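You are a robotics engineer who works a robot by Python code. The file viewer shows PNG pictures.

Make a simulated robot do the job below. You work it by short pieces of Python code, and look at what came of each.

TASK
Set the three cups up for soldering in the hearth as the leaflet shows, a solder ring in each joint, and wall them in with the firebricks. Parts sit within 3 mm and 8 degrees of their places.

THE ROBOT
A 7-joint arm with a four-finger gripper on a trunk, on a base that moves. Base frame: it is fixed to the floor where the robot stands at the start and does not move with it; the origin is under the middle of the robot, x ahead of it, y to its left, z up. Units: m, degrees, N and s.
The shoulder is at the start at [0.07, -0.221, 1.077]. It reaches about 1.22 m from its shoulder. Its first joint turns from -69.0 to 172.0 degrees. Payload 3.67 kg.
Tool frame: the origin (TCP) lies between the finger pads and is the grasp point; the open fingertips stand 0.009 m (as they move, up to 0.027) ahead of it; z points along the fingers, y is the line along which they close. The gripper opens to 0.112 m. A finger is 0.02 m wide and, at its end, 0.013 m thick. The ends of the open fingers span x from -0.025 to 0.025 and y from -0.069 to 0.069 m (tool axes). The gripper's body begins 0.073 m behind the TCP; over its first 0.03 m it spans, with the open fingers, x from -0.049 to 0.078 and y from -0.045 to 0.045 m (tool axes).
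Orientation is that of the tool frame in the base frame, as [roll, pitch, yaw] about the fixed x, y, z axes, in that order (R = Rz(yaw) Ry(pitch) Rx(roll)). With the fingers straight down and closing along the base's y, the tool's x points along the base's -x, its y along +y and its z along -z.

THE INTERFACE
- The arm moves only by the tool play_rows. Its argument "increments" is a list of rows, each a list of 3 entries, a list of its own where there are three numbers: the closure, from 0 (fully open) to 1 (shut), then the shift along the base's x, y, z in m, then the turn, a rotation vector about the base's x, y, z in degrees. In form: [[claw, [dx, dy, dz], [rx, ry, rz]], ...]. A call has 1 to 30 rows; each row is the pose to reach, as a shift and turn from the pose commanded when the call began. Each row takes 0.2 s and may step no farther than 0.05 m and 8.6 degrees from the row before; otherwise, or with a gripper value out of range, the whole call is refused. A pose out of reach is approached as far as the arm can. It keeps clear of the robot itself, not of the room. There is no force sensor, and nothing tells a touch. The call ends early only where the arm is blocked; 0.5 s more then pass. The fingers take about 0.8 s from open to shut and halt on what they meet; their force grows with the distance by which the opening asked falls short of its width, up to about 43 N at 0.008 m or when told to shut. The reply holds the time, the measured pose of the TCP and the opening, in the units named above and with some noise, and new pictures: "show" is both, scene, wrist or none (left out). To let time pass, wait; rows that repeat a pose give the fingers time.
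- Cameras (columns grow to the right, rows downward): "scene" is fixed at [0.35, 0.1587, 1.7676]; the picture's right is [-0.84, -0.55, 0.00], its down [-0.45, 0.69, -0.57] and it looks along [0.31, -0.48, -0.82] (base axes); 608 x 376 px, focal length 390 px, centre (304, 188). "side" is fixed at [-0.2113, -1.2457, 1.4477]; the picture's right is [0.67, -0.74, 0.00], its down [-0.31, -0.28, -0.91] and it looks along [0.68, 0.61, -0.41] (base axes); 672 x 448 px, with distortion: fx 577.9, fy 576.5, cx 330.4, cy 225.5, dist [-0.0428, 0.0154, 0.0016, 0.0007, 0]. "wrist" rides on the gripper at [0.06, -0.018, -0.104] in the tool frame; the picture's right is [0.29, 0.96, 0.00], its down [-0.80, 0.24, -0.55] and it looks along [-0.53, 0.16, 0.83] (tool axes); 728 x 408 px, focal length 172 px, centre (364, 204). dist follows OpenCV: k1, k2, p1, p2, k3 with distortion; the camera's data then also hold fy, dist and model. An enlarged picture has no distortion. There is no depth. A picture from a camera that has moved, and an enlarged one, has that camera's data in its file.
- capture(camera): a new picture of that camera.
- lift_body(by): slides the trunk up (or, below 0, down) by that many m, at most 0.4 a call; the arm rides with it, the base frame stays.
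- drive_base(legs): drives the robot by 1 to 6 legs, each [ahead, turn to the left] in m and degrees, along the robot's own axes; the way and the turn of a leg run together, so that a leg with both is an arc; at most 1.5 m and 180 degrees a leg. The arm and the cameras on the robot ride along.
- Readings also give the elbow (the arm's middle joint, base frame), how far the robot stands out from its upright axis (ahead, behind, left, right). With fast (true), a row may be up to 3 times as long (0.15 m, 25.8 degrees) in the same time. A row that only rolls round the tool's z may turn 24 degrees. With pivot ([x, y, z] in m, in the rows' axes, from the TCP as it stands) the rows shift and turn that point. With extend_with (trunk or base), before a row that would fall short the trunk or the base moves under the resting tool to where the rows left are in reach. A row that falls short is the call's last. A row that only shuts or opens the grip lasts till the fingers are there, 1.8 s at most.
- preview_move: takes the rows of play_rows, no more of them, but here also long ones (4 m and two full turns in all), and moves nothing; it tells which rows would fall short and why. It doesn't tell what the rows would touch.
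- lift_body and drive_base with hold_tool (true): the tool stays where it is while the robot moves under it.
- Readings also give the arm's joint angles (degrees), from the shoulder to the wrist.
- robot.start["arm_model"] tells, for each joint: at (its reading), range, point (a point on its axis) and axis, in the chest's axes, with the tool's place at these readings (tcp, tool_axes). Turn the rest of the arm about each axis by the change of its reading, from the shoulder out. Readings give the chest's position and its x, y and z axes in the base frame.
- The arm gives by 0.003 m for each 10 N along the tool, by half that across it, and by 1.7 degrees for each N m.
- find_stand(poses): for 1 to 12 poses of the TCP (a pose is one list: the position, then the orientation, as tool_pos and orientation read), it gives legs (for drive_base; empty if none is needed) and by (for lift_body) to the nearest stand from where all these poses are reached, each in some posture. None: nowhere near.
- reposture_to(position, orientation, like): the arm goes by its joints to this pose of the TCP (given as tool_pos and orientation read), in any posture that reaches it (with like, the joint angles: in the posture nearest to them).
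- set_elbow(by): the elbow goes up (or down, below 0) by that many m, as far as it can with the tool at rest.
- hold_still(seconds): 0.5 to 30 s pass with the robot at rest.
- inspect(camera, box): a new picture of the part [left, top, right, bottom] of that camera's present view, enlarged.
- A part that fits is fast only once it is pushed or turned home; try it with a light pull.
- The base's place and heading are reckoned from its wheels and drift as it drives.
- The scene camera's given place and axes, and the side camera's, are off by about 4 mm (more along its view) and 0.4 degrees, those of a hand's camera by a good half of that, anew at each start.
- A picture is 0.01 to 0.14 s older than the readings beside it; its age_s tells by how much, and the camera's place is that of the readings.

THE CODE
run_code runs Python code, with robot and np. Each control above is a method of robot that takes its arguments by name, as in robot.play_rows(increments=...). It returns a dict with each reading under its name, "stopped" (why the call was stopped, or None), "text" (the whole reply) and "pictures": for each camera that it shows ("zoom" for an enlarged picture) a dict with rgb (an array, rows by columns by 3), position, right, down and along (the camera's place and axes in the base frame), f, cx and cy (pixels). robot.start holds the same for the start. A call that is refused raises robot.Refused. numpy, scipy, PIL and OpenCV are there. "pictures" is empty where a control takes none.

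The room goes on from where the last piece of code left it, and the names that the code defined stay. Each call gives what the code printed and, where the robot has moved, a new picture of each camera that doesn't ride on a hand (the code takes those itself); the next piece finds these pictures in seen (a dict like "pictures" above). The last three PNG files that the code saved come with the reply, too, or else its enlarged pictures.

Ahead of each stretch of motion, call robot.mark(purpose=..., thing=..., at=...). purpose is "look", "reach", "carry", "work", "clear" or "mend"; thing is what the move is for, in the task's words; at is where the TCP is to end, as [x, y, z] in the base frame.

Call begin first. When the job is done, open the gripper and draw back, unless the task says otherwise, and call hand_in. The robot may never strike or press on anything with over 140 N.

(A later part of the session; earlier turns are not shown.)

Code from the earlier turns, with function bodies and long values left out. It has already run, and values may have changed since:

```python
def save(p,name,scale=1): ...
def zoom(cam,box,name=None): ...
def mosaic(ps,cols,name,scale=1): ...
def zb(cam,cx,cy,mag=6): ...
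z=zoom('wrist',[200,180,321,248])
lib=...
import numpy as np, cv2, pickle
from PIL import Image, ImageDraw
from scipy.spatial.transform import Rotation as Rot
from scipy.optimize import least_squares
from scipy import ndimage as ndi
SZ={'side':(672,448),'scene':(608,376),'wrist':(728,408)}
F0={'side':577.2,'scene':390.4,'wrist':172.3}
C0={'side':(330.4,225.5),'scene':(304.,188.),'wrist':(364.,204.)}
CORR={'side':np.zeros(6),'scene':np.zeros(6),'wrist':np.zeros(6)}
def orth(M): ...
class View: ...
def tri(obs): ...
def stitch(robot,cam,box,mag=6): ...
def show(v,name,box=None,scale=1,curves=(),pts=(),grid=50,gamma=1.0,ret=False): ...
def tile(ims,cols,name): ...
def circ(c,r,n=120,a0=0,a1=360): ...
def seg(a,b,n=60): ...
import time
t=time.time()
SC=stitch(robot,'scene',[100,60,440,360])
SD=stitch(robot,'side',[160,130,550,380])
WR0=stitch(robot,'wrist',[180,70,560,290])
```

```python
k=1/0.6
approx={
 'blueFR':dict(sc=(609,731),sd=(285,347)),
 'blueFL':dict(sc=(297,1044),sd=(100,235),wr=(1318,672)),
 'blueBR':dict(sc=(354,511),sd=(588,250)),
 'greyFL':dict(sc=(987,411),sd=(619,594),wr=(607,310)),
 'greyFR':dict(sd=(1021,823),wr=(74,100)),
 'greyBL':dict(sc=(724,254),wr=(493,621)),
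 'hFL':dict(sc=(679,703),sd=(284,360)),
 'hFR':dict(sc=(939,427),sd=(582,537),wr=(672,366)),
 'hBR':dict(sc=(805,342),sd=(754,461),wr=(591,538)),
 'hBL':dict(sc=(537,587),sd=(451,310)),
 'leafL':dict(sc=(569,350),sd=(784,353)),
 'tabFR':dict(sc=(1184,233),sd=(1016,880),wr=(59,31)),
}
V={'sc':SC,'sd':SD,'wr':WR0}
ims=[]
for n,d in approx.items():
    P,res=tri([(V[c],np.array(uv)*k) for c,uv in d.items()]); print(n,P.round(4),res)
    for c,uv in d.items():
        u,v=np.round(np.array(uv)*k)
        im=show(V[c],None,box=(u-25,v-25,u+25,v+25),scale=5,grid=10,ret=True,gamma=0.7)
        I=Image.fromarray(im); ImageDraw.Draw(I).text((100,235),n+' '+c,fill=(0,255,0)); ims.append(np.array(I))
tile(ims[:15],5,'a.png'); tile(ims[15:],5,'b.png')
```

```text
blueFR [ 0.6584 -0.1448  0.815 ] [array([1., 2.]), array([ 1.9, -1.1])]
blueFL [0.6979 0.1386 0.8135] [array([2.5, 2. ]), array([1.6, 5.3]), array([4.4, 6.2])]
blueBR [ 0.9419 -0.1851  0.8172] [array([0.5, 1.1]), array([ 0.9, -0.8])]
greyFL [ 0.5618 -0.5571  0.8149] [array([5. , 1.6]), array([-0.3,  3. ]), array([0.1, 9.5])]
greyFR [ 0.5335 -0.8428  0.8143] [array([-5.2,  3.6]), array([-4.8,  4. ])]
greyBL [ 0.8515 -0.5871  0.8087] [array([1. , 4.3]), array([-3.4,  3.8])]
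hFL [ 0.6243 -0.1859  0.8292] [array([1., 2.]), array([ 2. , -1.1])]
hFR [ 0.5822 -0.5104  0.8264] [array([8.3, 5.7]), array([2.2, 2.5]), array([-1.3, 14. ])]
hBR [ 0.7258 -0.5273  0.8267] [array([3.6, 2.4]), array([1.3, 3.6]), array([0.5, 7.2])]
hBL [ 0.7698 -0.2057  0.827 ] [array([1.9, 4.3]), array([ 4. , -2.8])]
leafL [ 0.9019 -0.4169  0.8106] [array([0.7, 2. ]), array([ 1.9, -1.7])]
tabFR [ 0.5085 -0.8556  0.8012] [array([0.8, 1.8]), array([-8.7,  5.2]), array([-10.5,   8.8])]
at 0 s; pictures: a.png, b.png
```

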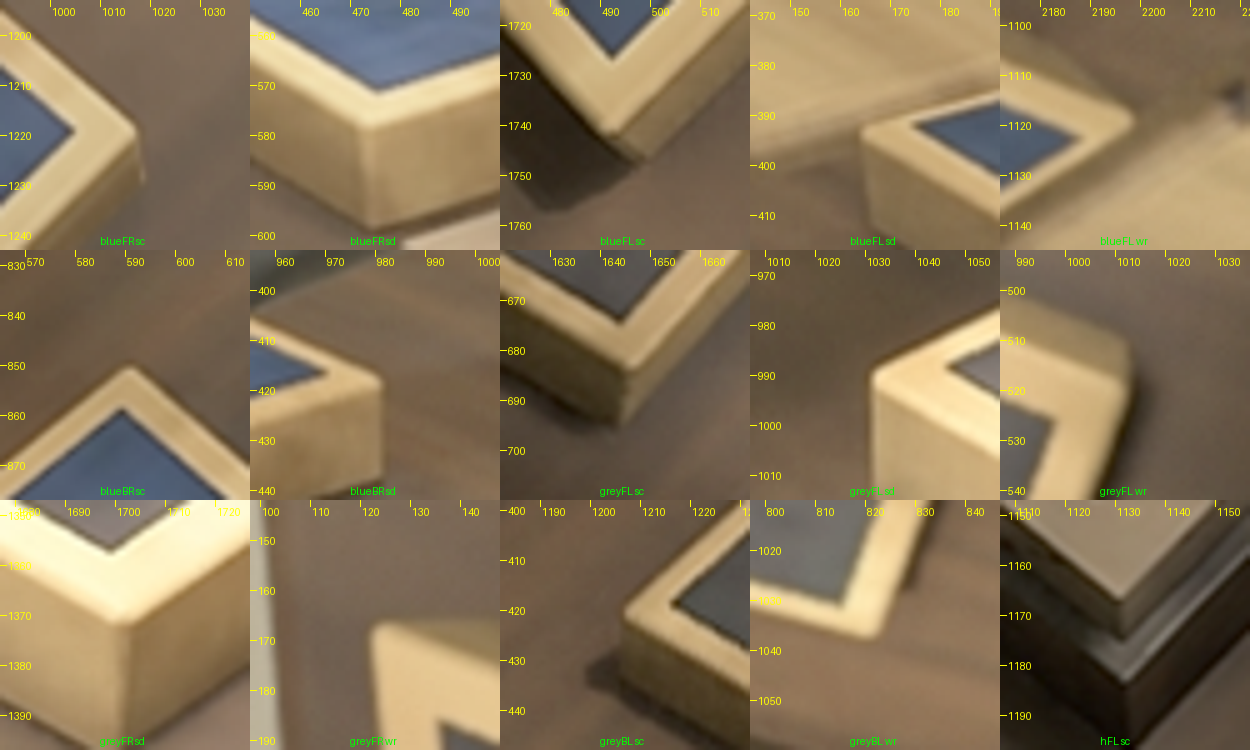

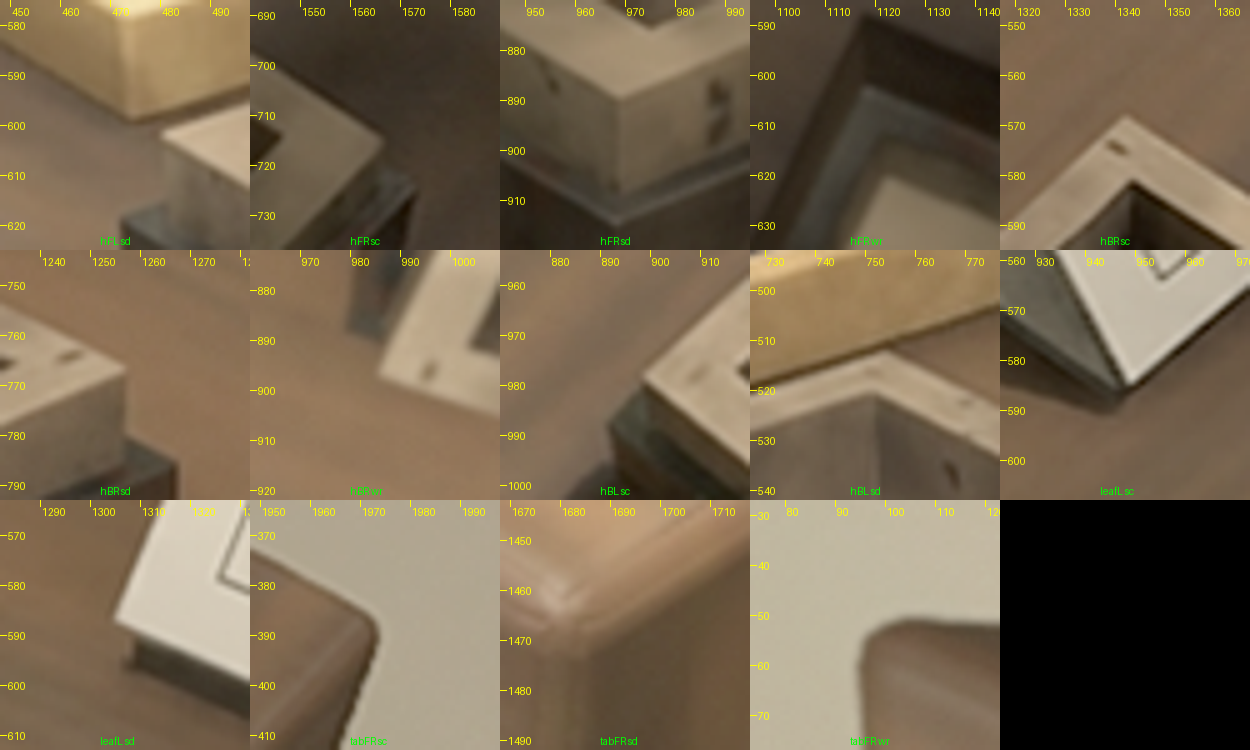

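```python
for i in range(3):
    r=robot.capture(camera='wrist'); print({k:v for k,v in r.items() if k not in('pictures','text')}); print(r['pictures']['wrist']['position'])
print(r['text'])
tile([show(WR0,None,box=(480,340,720,860),scale=2,grid=20,ret=True,gamma=0.7),show(WR0,None,box=(1400,630,1760,1070),scale=2,grid=20,ret=True,gamma=0.7)],2,'a.png')
show(SD,'b.png',box=(600,130,1120,420),scale=2.6,grid=20,gamma=0.7)
show(SC,'c.png',box=(1720,200,2040,560),scale=3,grid=20,gamma=0.5)
```

```text
{'stopped': None, 'taken': ''}
[ 0.4342 -0.5612  1.1819]
{'stopped': None, 'taken': ''}
[ 0.4342 -0.5612  1.1819]
{'stopped': None, 'taken': ''}
[ 0.4342 -0.5612  1.1819]
taken
at 0 s; pictures: a.png, b.png, c.png
```

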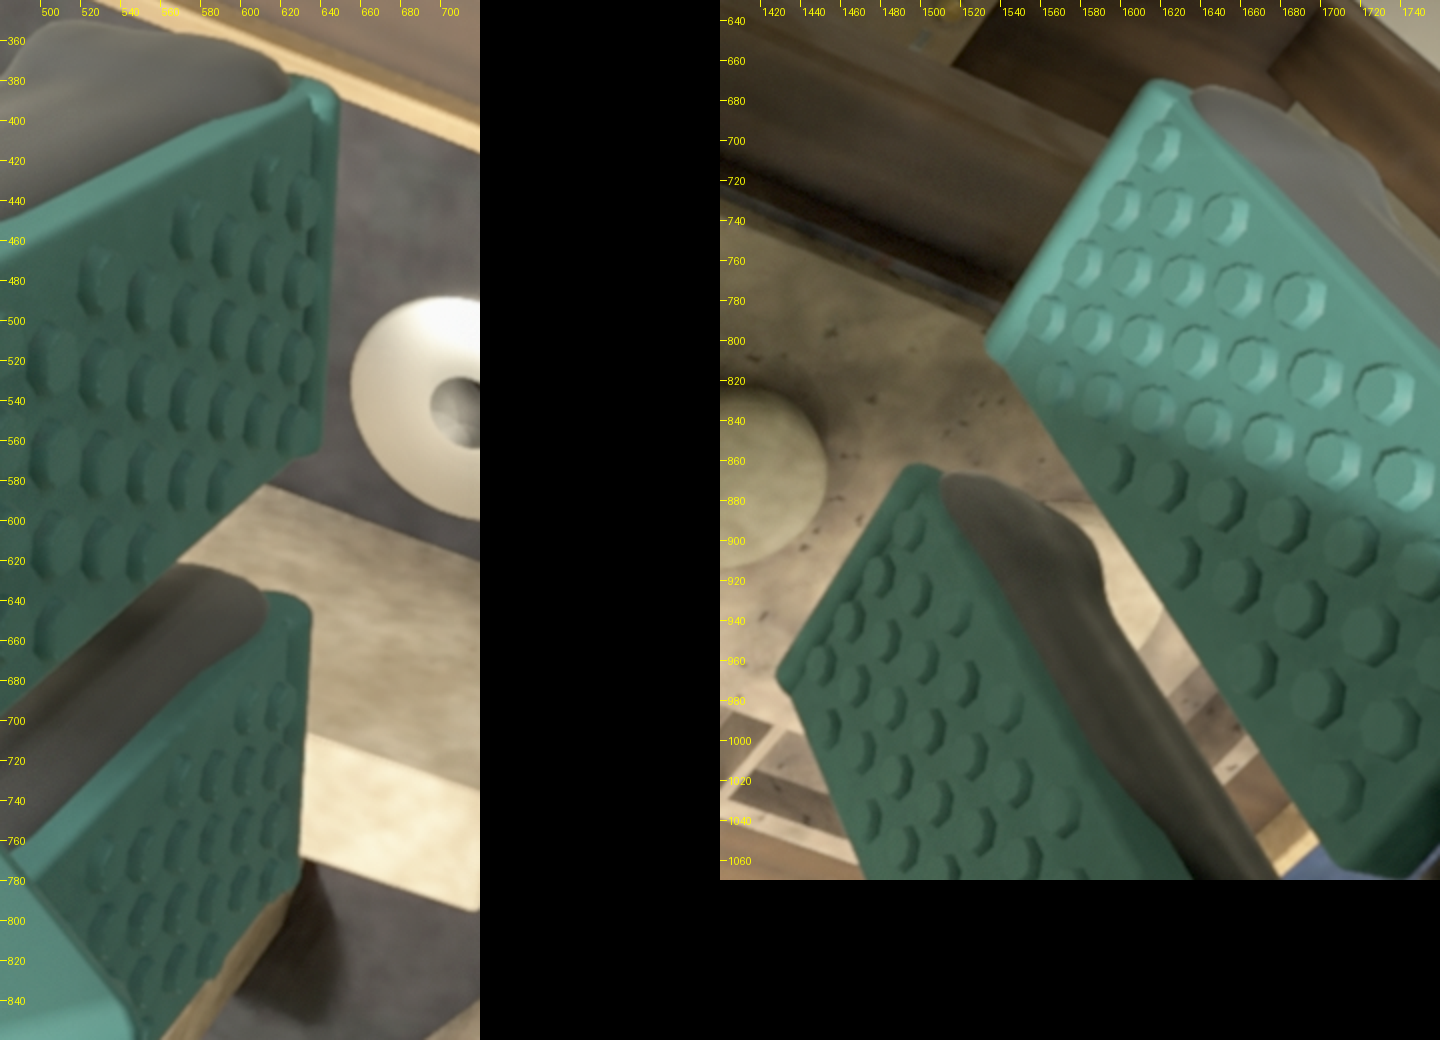

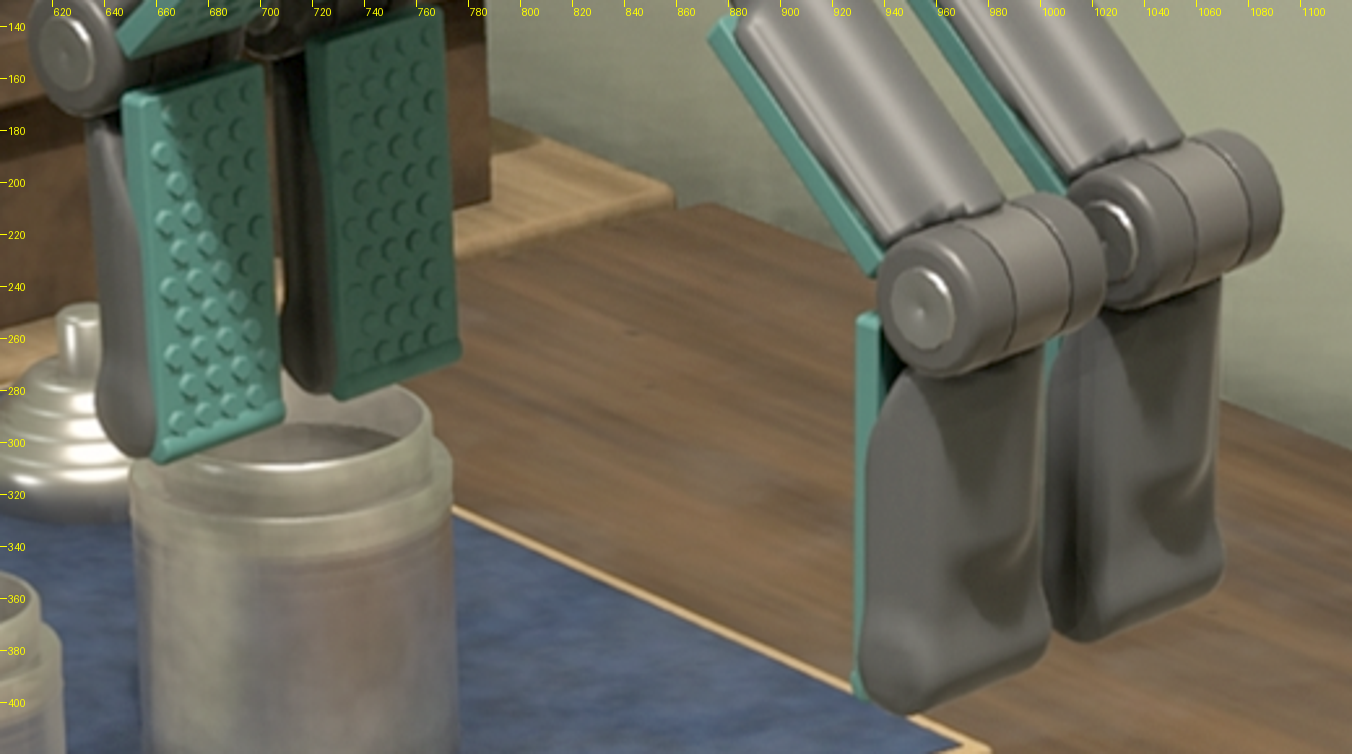

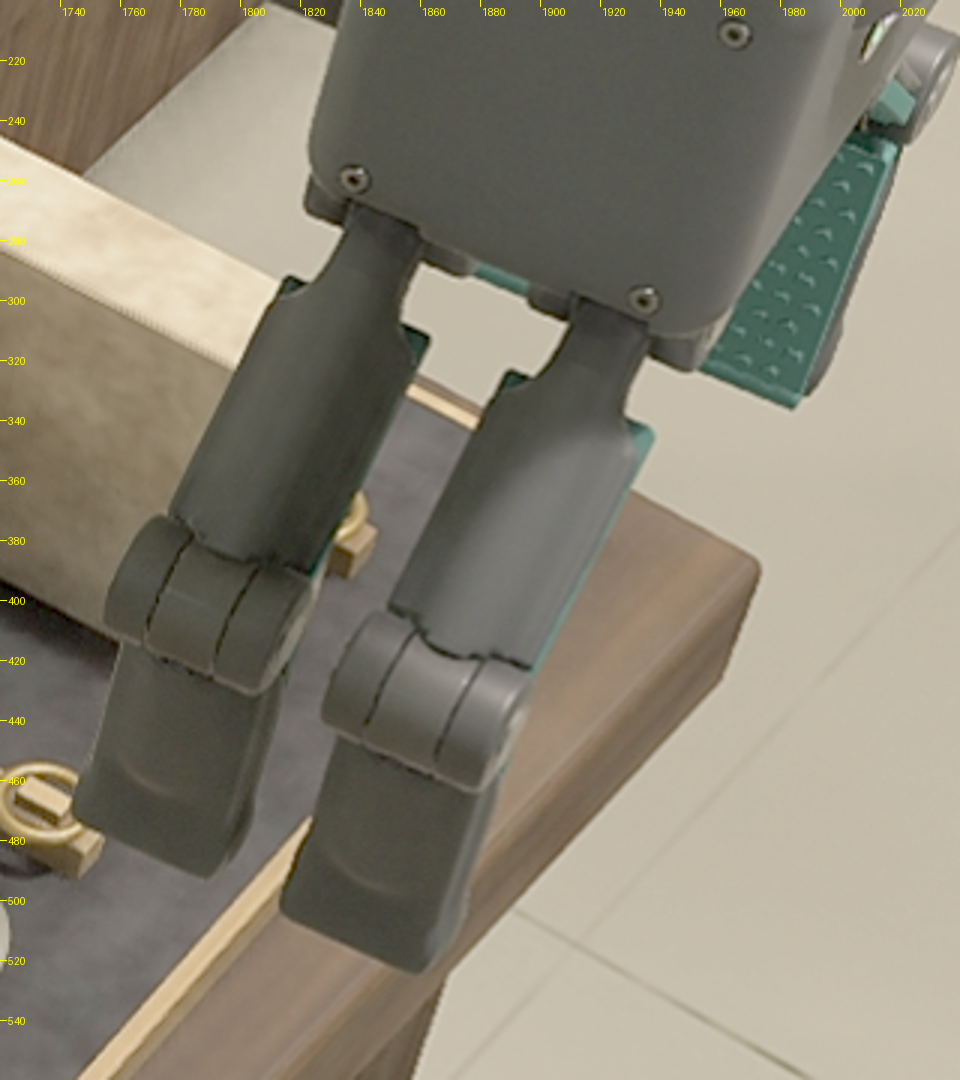

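```python
def rpy(o): return Rot.from_euler('xyz',o,degrees=True).as_matrix()
OBS={
 'blueFR':[(SC,(1005.2,1219.2)),(SD,(475.6,571.4))],
 'blueFL':[(SC,(492.4,1727.2)),(SD,(174.0,392.2)),(WR0,(2189,1122.4))],
 'blueBR':[(SC,(589.2,858.4)),(SD,(971,416.4))],
 'greyFL':[(SC,(1644.2,675)),(SD,(1046,988.4)),(WR0,(998.4,526.2))],
 'greyFR':[(SD,(1699,1357.8)),(WR0,(135.4,185.8))],
 'greyBL':[(SC,(1215.8,418.6)),(WR0,(815.6,1031.6))],
 'hFL':[(SC,(1131.2,1167.2)),(SD,(480,601.6))],
 'hFR':[(SC,(1567,715.6)),(SD,(969,889.6)),(WR0,(1122.2,619.8))],
 'hBR':[(SC,(1342.2,568)),(SD,(1257.4,766.8)),(WR0,(985.6,897.2))],
 'hBL':[(SC,(898.4,978)),(SD,(753.8,512))],
 'leafL':[(SC,(948.8,585)),(SD,(1304.8,586.8))],
}
FING=[(WR0,(645,387),1,0,-1),(WR0,(637,562),1,1,-1),(WR0,(632,645),-1,1,-1),(WR0,(627,780),-1,0,-1),
 (WR0,(1617,674),1,0,1),(WR0,(1537,803),1,1,1),(WR0,(1496,866),-1,1,1),(WR0,(1431,967),-1,0,1),
 (SD,(661,305),1,0,1),(SD,(706,289),1,1,1),(SD,(731,281),-1,1,1),(SD,(774,266),-1,0,1),(SD,(929,396),1,0,-1),(SC,(1984,333),1,0,-1)]
T0p=np.array(robot.start['tool_pos']);T0R=rpy(robot.start['orientation'])
names=list(OBS); P0=np.array([tri(OBS[n])[0] for n in names])
def unpack(x):
    return {'scene':x[0:6],'side':x[6:12],'wrist':x[12:18]},x[18:24],x[24:28],x[28:].reshape(-1,3)
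def res(x):
    C,dt,g,P=unpack(x); r=[]
    for n,p in zip(names,P):
        for v,uv in OBS[n]: r+=list((v.proj(p,C[v.name])-uv)/0.7)
    R=Rot.from_rotvec(dt[3:]).as_matrix()@T0R
    for v,uv,sx,i,sy in FING:
        p=T0p+dt[:3]+R@np.array([sx*g[i],sy*g[2],g[3]])
        r+=list((v.proj(p,C[v.name])-uv)/(2.5 if v.name=='wrist' else 1.5))
    for c,s in (('scene',1),('side',1),('wrist',0.6)):
        r+=list(C[c]/(s*np.array([.003,.003,.005,.005,.005,.005])))
    r+=list(dt/np.array([.001]*3+[.002]*3))
    r+=list((g-[0.024,0.006,0.0565,0.008])/[.001,.001,.001,.0007])
    ix={n:i for i,n in enumerate(names)}
    for grp in (['blueFR','blueFL','blueBR','greyFL','greyFR','greyBL'],['hFL','hFR','hBR','hBL']):
        z=P[[ix[n] for n in grp],2]; r+=list((z-z.mean())/0.0002)
    return np.array(r)
x0=np.r_[np.zeros(24),[0.024,0.006,0.0565,0.008],P0.ravel()]
s=least_squares(res,x0,x_scale=0.001); C,dt,g,P=unpack(s.x)
np.set_printoptions(suppress=True,linewidth=160,precision=4)
print(s.cost,len(s.fun)); print(C); print(dt,g)
for n,p in zip(names,P): print(n,p)
print(s.fun.round(1))
cov=np.linalg.inv(s.jac.T@s.jac); print(np.sqrt(np.diag(cov)))
for c in C: CORR[c]=C[c].copy()
PT=dict(zip(names,P))
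```

```text
8.397734821825912 118
{'scene': array([ 0.0018,  0.0023,  0.0024, -0.0015,  0.0018, -0.0005]), 'side': array([-0.0001,  0.0026, -0.0004, -0.0015, -0.0005,  0.003 ]), 'wrist': array([ 0.0008,  0.0005, -0.0028,  0.0015, -0.0001,  0.001 ])}
[ 0.0005 -0.0002  0.0001  0.0009  0.0001  0.0001] [0.0246 0.0054 0.0568 0.0079]
blueFR [ 0.658  -0.1426  0.8127]
blueFL [0.6981 0.1353 0.8128]
blueBR [ 0.936  -0.183   0.8127]
greyFL [ 0.5629 -0.5613  0.8127]
greyFR [ 0.5353 -0.8413  0.8128]
greyBL [ 0.8424 -0.589   0.8128]
hFL [ 0.6227 -0.1887  0.8247]
hFR [ 0.5804 -0.5088  0.8246]
hBR [ 0.7235 -0.5277  0.8247]
hBL [ 0.7657 -0.2077  0.8247]
leafL [ 0.8975 -0.4174  0.8064]
[-0.1 -0.2 -0.2  0.   0.1  0.2  0.4 -0.3  0.  -0.2  0.  -0.1 -0.1 -0.2  0.1 -0.5 -0.  -0.   0.2 -0.   0.2  0.1  0.3 -0.1 -0.1  0.1 -0.1 -0.  -0.2 -0.4 -0.3
  0.3  0.5 -0.4 -0.8  0.2 -0.4  0.8 -0.4  0.2  0.1 -0.6 -0.3 -0.7 -0.1  0.3  0.2  0.3  0.   0.1  0.1 -0.1  0.1  0.6 -0.3 -0.  -0.   0.4 -0.8 -0.5  0.5 -0.1
 -0.  -0.3  0.3 -0.2  0.5  0.2  0.5  0.7  0.5  0.6  0.2  0.2  0.4 -0.1 -0.7 -0.9  0.2  1.2  0.6  0.8  0.5 -0.3  0.4 -0.1 -0.   0.9 -0.1 -0.3 -0.1  0.6  0.4
  0.3 -0.9  0.5 -0.   0.3  0.5 -0.2  0.1  0.5  0.1  0.1  0.6 -0.6  0.3 -0.1 -0.1 -0.  -0.1 -0.2  0.3  0.1  0.1 -0.3 -0.   0.2]
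[0.0023 0.0019 0.0033 0.0016 0.002  0.0015 0.0018 0.0013 0.0037 0.0009 0.0016 0.0011 0.0008 0.0009 0.0012 0.0014 0.0012 0.0013 0.0009 0.0008 0.0009 0.0018
 0.002  0.0016 0.0002 0.0002 0.0003 0.0007 0.0014 0.0017 0.0016 0.0018 0.0025 0.0016 0.0022 0.0017 0.0016 0.0011 0.0009 0.0016 0.0012 0.0014 0.0016 0.0019
 0.0011 0.0016 0.0013 0.0015 0.0016 0.0011 0.0009 0.0016 0.0015 0.001  0.0016 0.0017 0.0016 0.0016 0.002  0.0013 0.0017]
at 0 s; pictures: none, as the robot has not moved
```

```python
show(SC,'a.png',box=(440,940,940,1400),scale=2.6,grid=20,gamma=0.7)
show(SD,'b.png',box=(400,230,820,500),scale=3.2,grid=20,gamma=0.8)
show(SC,'c.png',box=(150,1050,480,1490),scale=2.6,grid=20,gamma=0.7)
```

```text
at 0 s; pictures: a.png, b.png, c.png
```

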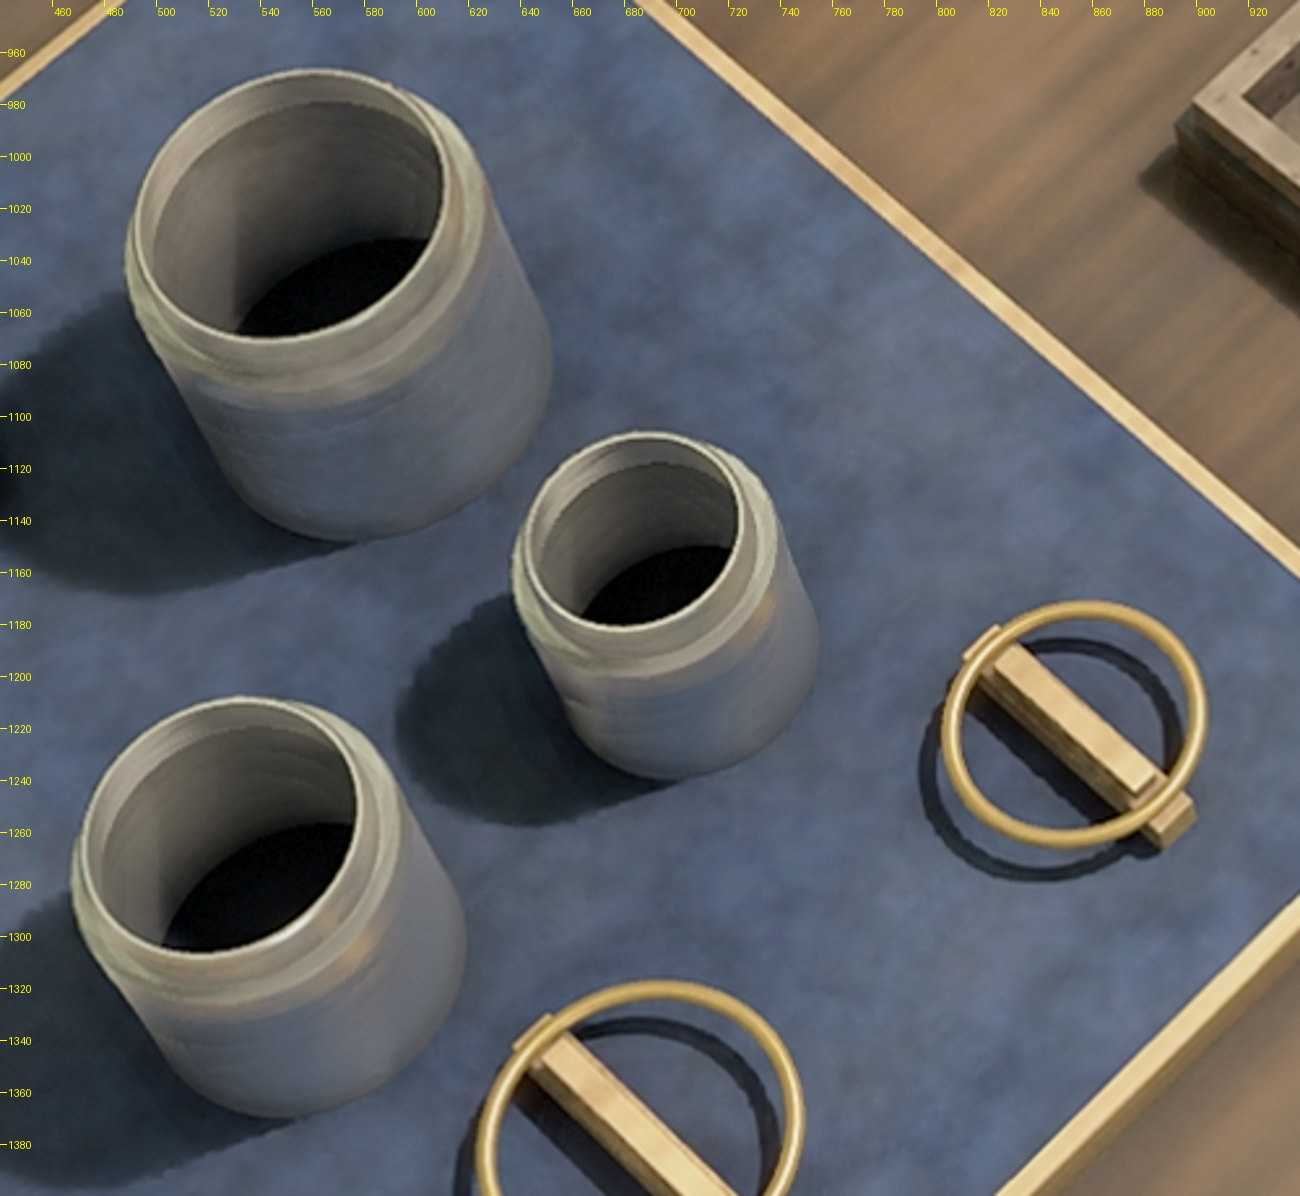

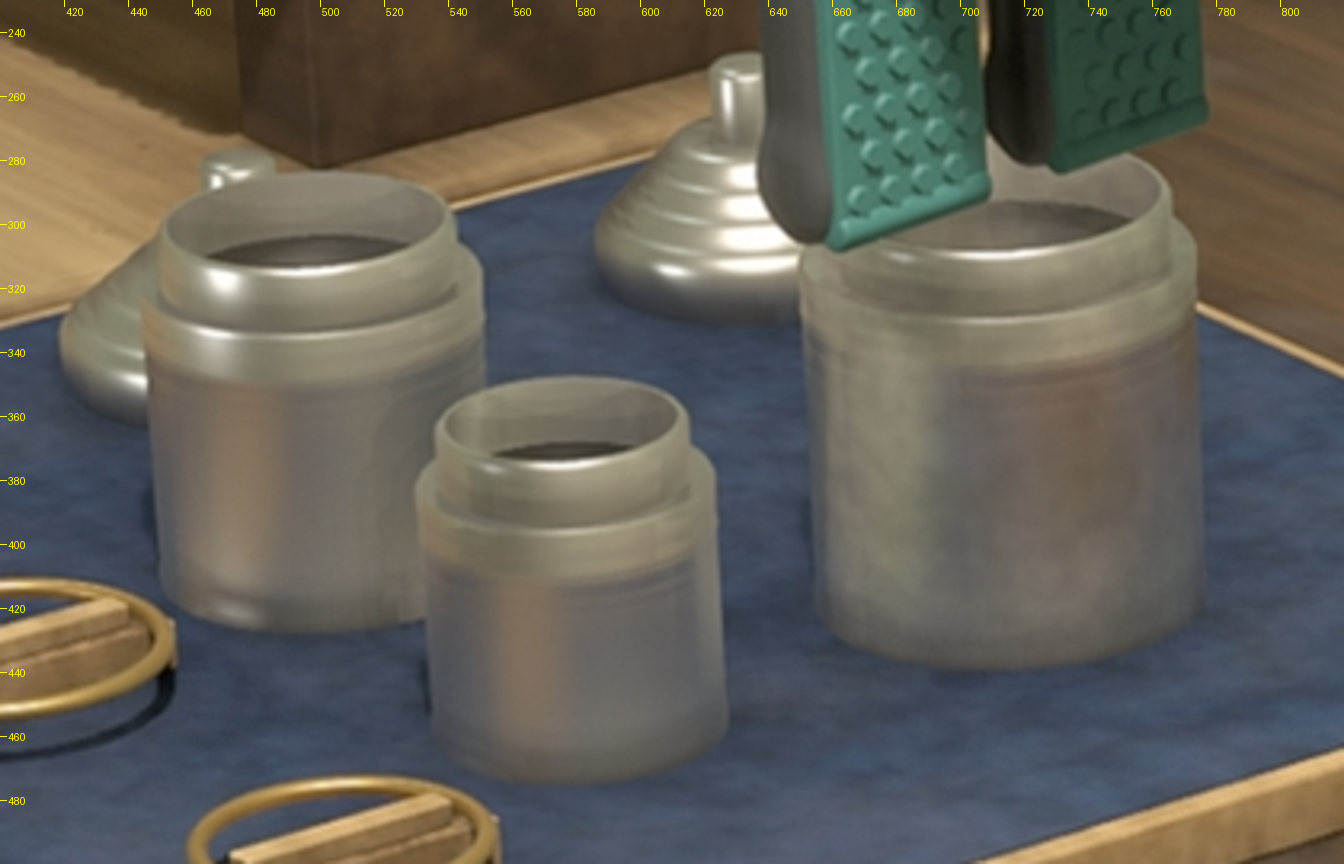

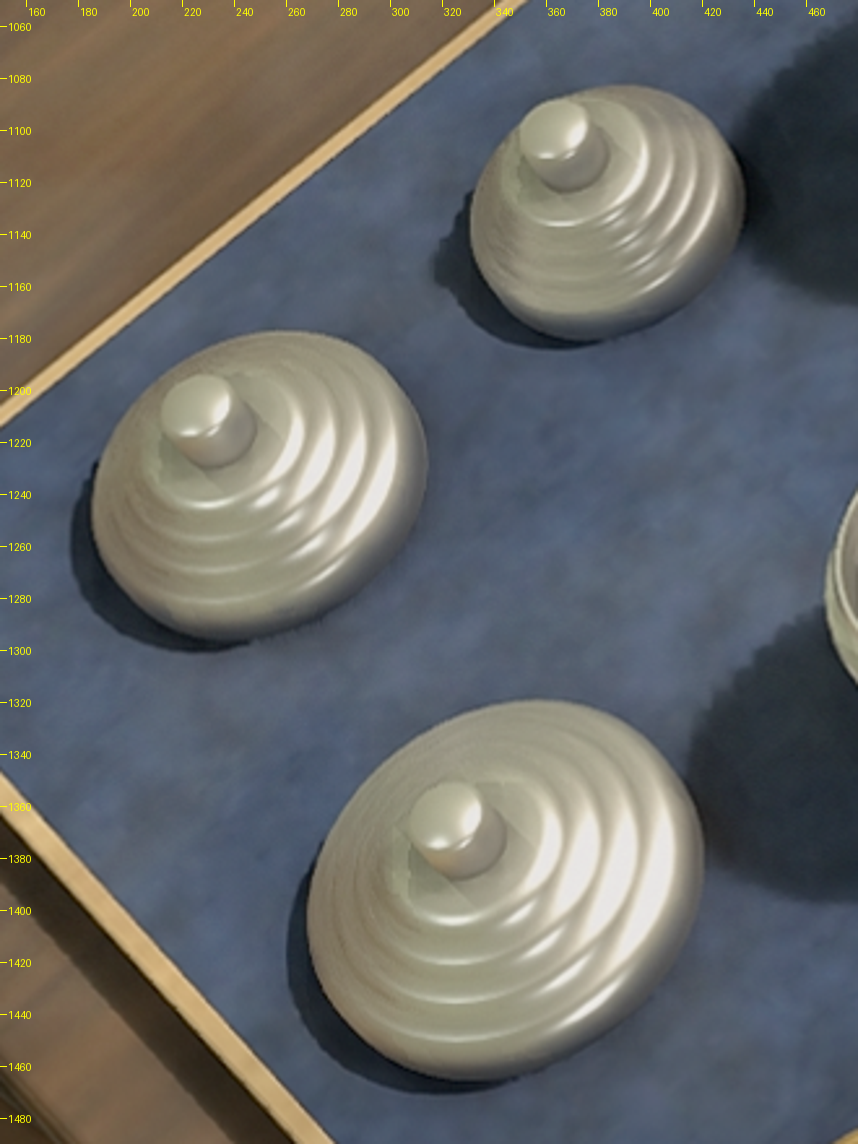

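```python
lib2=r'''
def samp(v,uv,ch=None):
    im=v.rgb
    out=[ndi.map_coordinates(im[...,k],[uv[...,1]-0.5,uv[...,0]-0.5],order=1,mode='nearest',output=float) for k in range(3)]
    return np.stack(out,-1)
def curve_n(v,P):
    uv=v.proj(P); t=np.gradient(uv,axis=0); t/=np.linalg.norm(t,axis=1,keepdims=True)+1e-12
    return uv,np.stack([t[:,1],-t[:,0]],-1)
def find_edges(v,P,w=4,mode='edge',sig=0.8,col=None):
    uv,n=curve_n(v,P); s=np.arange(-w-3,w+3.01,0.25)
    S=samp(v,uv[:,None]+s[None,:,None]*n[:,None])
    S=ndi.gaussian_filter1d(S,0.7,axis=0,mode='nearest')
    if col is not None: S=(S@np.array(col,float))[...,None]
    if mode=='ridge':
        G=-ndi.gaussian_filter1d(S.mean(-1),sig*4,axis=1,order=2,mode='nearest')*16
    else:
        D=ndi.gaussian_filter1d(S,sig*4,axis=1,order=1,mode='nearest')*4
        G=np.linalg.norm(D,axis=-1) if mode=='edge' else (D.mean(-1) if mode=='+' else -D.mean(-1))
    G=G*np.exp(-0.5*(s/(w*1.3))**2); G[:,np.abs(s)>w]=-1
    i=G.argmax(1); g=G.max(1)
    H,W=v.rgb.shape[:2]
    ok=(np.abs(s[i])<w-0.1)&(uv[:,0]>2)&(uv[:,0]<W-2)&(uv[:,1]>2)&(uv[:,1]<H-2)
    return uv+s[i][:,None]*n,n,g*ok
def fit_model(model,x0,ws=(5,3,2),prior=None,gmin=1.0,verbose=True):
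    # model(x)-> list of (view,P,mode,col)
    x=np.array(x0,float); x00=x.copy()
    for w in ws:
        E=[find_edges(m[0],m[1],w,m[2],col=(m[3] if len(m)>3 else None),sig=(m[4] if len(m)>4 else 0.8)) for m in model(x)]
        def f(y):
            r=[((m[0].proj(m[1])-e[0])*e[1]).sum(1)[e[2]>gmin] for m,e in zip(model(y),E)]
            if prior is not None: r.append(((y-x00)/np.array(prior)))
            return np.concatenate(r)
        s=least_squares(f,x,loss='soft_l1',f_scale=0.5,x_scale=0.001); x=s.x
    if verbose: print('fit',x.round(4),'mad %.2f n %d'%(np.median(np.abs(s.fun)),len(s.fun)))
    return x
def fit_circ_pts(obs,x0,fix={}):
    def f(x):
        r=[]
        for v,pts in obs:
            uv=v.proj(circ(x[:3],x[3],1440))
            for p in pts:
                d=np.linalg.norm(uv-p,axis=1); i=d.argmin(); j=(i+1)%1439
                t=uv[j]-uv[i]; t/=np.linalg.norm(t); r.append(t[0]*(p[1]-uv[i][1])-t[1]*(p[0]-uv[i][0]))
        for k,val in fix.items(): r.append((x[k]-val)*1e5)
        return np.array(r)
    s=least_squares(f,x0,x_scale=0.001,diff_step=1e-5); return s.x,np.round(s.fun,1)
def over(v,curves,c,rad,scale=None,size=440,gamma=0.7,grid=20,pts=()):
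    uv=v.proj(np.array(c,float)); p,R=v.pose(); d=(np.array(c)-p)@R[2]; h=int(rad*v.f/d)
    u0,v0=int(uv[0]),int(uv[1])
    return show(v,None,box=(u0-h,v0-h,u0+h,v0+h),scale=size/(2*h),curves=curves,ret=True,gamma=gamma,grid=grid,pts=pts)
def near_arc(v,c,half=85,far=False):
    p,_=v.pose(); a=np.degrees(np.arctan2(p[1]-c[1],p[0]-c[0]))+(180 if far else 0); return a-half,a+half
def sil(v,c,r,z0,z1,n=20):
    p,_=v.pose(); d=np.hypot(p[0]-c[0],p[1]-c[1]); a=np.arctan2(p[1]-c[1],p[0]-c[0]); b=np.arccos(min(r/d,1))
    return [seg([c[0]+r*np.cos(a+s*b),c[1]+r*np.sin(a+s*b),z0],[c[0]+r*np.cos(a+s*b),c[1]+r*np.sin(a+s*b),z1],n) for s in (1,-1)]
'''
open('lib2.py','w').write(lib2); exec(lib2)
A=lambda pts,l,t,s:[np.array([l+x/s,t+y/s]) for x,y in pts]
rims={
'L':[(SC,A([(315,70),(137,235),(265,337),(445,185),(400,95),(190,130),(390,280)],440,940,2.6)),(SD,A([(1170,203),(1010,252),(1130,158),(1100,240),(910,243)],400,230,3.2))],
'S':[(SC,A([(645,433),(526,545),(620,629),(740,512),(705,450),(565,470),(700,595)],440,940,2.6)),(SD,A([(436,428),(575,376),(688,412),(560,461),(480,392),(650,443)],400,230,3.2))],
'M':[(SC,A([(245,698),(84,860),(200,953),(358,805),(310,720),(135,755),(310,905)],440,940,2.6)),(SD,A([(161,232),(320,173),(456,212),(300,270),(210,188),(400,254)],400,230,3.2))]}
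RIM={}
for n,o in rims.items():
    c=tri([(v,np.mean(p,0)) for v,p in o])[0]
    x,r=fit_circ_pts(o,np.r_[c,0.025]); print(n,x,r); RIM[n]=x
ims=[]
for n,x in RIM.items():
    for v in (SC,SD): ims.append(over(v,[circ(x[:3],x[3])],x[:3]-[0,0,0.025],0.055))
tile(ims[0::2]+ims[1::2],3,'a.png')
```

```text
L [ 0.8548 -0.0905  0.8771  0.0247] [ 0.   1.2  1.2  0.9  0.4 -3.1 -1.9  1.6 -0.5  0.1 -0.  -1.3]
S [ 0.7755 -0.08    0.8618  0.0174] [ 0.2 -0.3 -0.  -0.5  0.  -1.7 -1.4  2.  -0.   2.  -0.2 -0.2 -0.2]
M [ 0.7922 -0.004   0.8696  0.0211] [ 0.8  0.4 -0.5 -0.3 -0.7 -3.2 -1.2  1.7  0.1  2.5  0.2  1.1  0.4]
at 0 s; pictures: a.png
```

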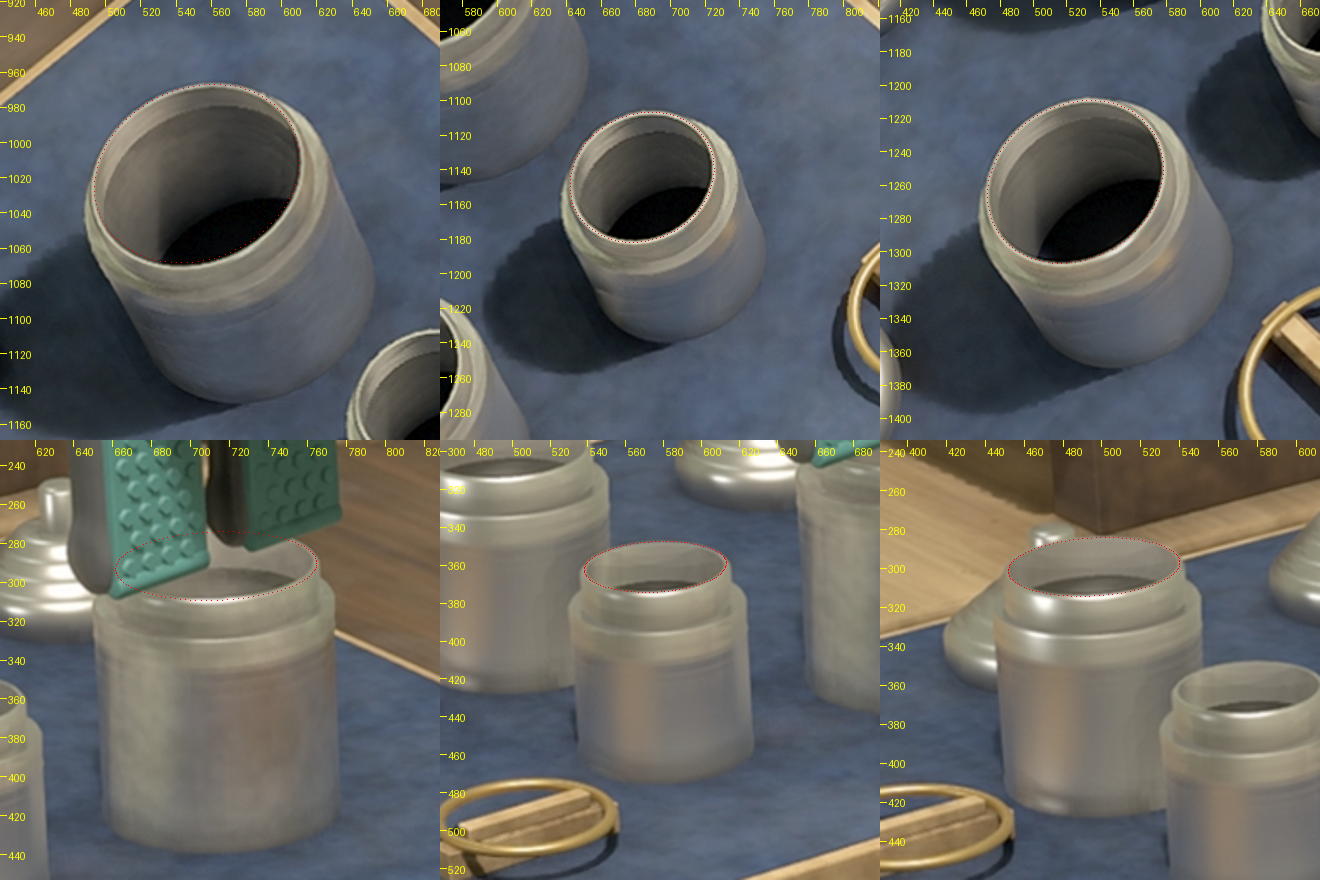

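```python
ZT=0.8127
def body_model(views,zb):
    def m(x):
        c=x[:2]; rn,rb,zt,zs=x[2:6]; out=[]
        for v in views:
            if v is SD and c[0]>0.83:
                s=sil(v,c,rb,zb+0.004,zs-0.003); out+=[(v,q,'edge') for q in s]
                out.append((v,circ([*c,zb],rb,40,*near_arc(v,c,70)),'edge'))
                continue
            out.append((v,circ([*c,zt],rn,50,*near_arc(v,c,60,True)),'edge'))
            out+=[(v,q,'edge') for q in sil(v,c,rb,zb+0.004,zs-0.003)]
            out.append((v,circ([*c,zb],rb,40,*near_arc(v,c,70)),'edge'))
            if v is SD: out+=[(v,q,'edge') for q in sil(v,c,rn,zs+0.005,zt-0.001,6)]
        return out
    return m
BODY={};ims=[]
for n,x in RIM.items():
    m=body_model([SC,SD],ZT)
    y=fit_model(m,[x[0],x[1],x[3]+0.0004,x[3]+0.004,x[2],x[2]-0.009],prior=[1,1,1,1,1,1e-5],ws=(3,2,1.5)); BODY[n]=y
    for v in (SC,SD): ims.append(over(v,[q[1] for q in m(y) if q[0] is v]+[circ([y[0],y[1],y[5]],y[3])],x[:3]-[0,0,0.025],0.055))
tile(ims[0::2]+ims[1::2],3,'a.png')
RING={};ims=[]
for n,a,b,r in (('S',(853,1218),(506,498),0.021),('M',(686,1378),(400,437),0.025),('L',(505,1551),(301,382),0.029)):
    c=tri([(SC,a),(SD,b)])[0]
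    m=lambda x:[(v,circ(x[:3],x[3],150),'ridge',(1,0.5,-1),2.0) for v in (SC,SD)]
    y=fit_model(m,np.r_[c,r],ws=(8,5,3),gmin=0.3); RING[n]=y
    for v in (SC,SD): ims.append(over(v,[circ(y[:3],y[3])],y[:3],0.042))
tile(ims[0::2]+ims[1::2],3,'b.png')
show(SC,'c.png',box=(880,550,1590,1210),scale=2,grid=50,gamma=0.6)
```

```text
fit [ 0.8546 -0.0908  0.0257  0.0285  0.876   0.8681] mad 0.31 n 187
fit [ 0.7753 -0.08    0.018   0.0217  0.8616  0.8528] mad 0.24 n 273
fit [ 0.792  -0.0039  0.0218  0.0256  0.8695  0.8606] mad 0.25 n 269
fit [ 0.7098 -0.104   0.823   0.0205] mad 0.04 n 300
fit [ 0.7232 -0.0104  0.8229  0.0244] mad 0.02 n 300
fit [0.7367 0.0832 0.8229 0.0284] mad 0.03 n 300
at 0 s; pictures: a.png, b.png, c.png
```

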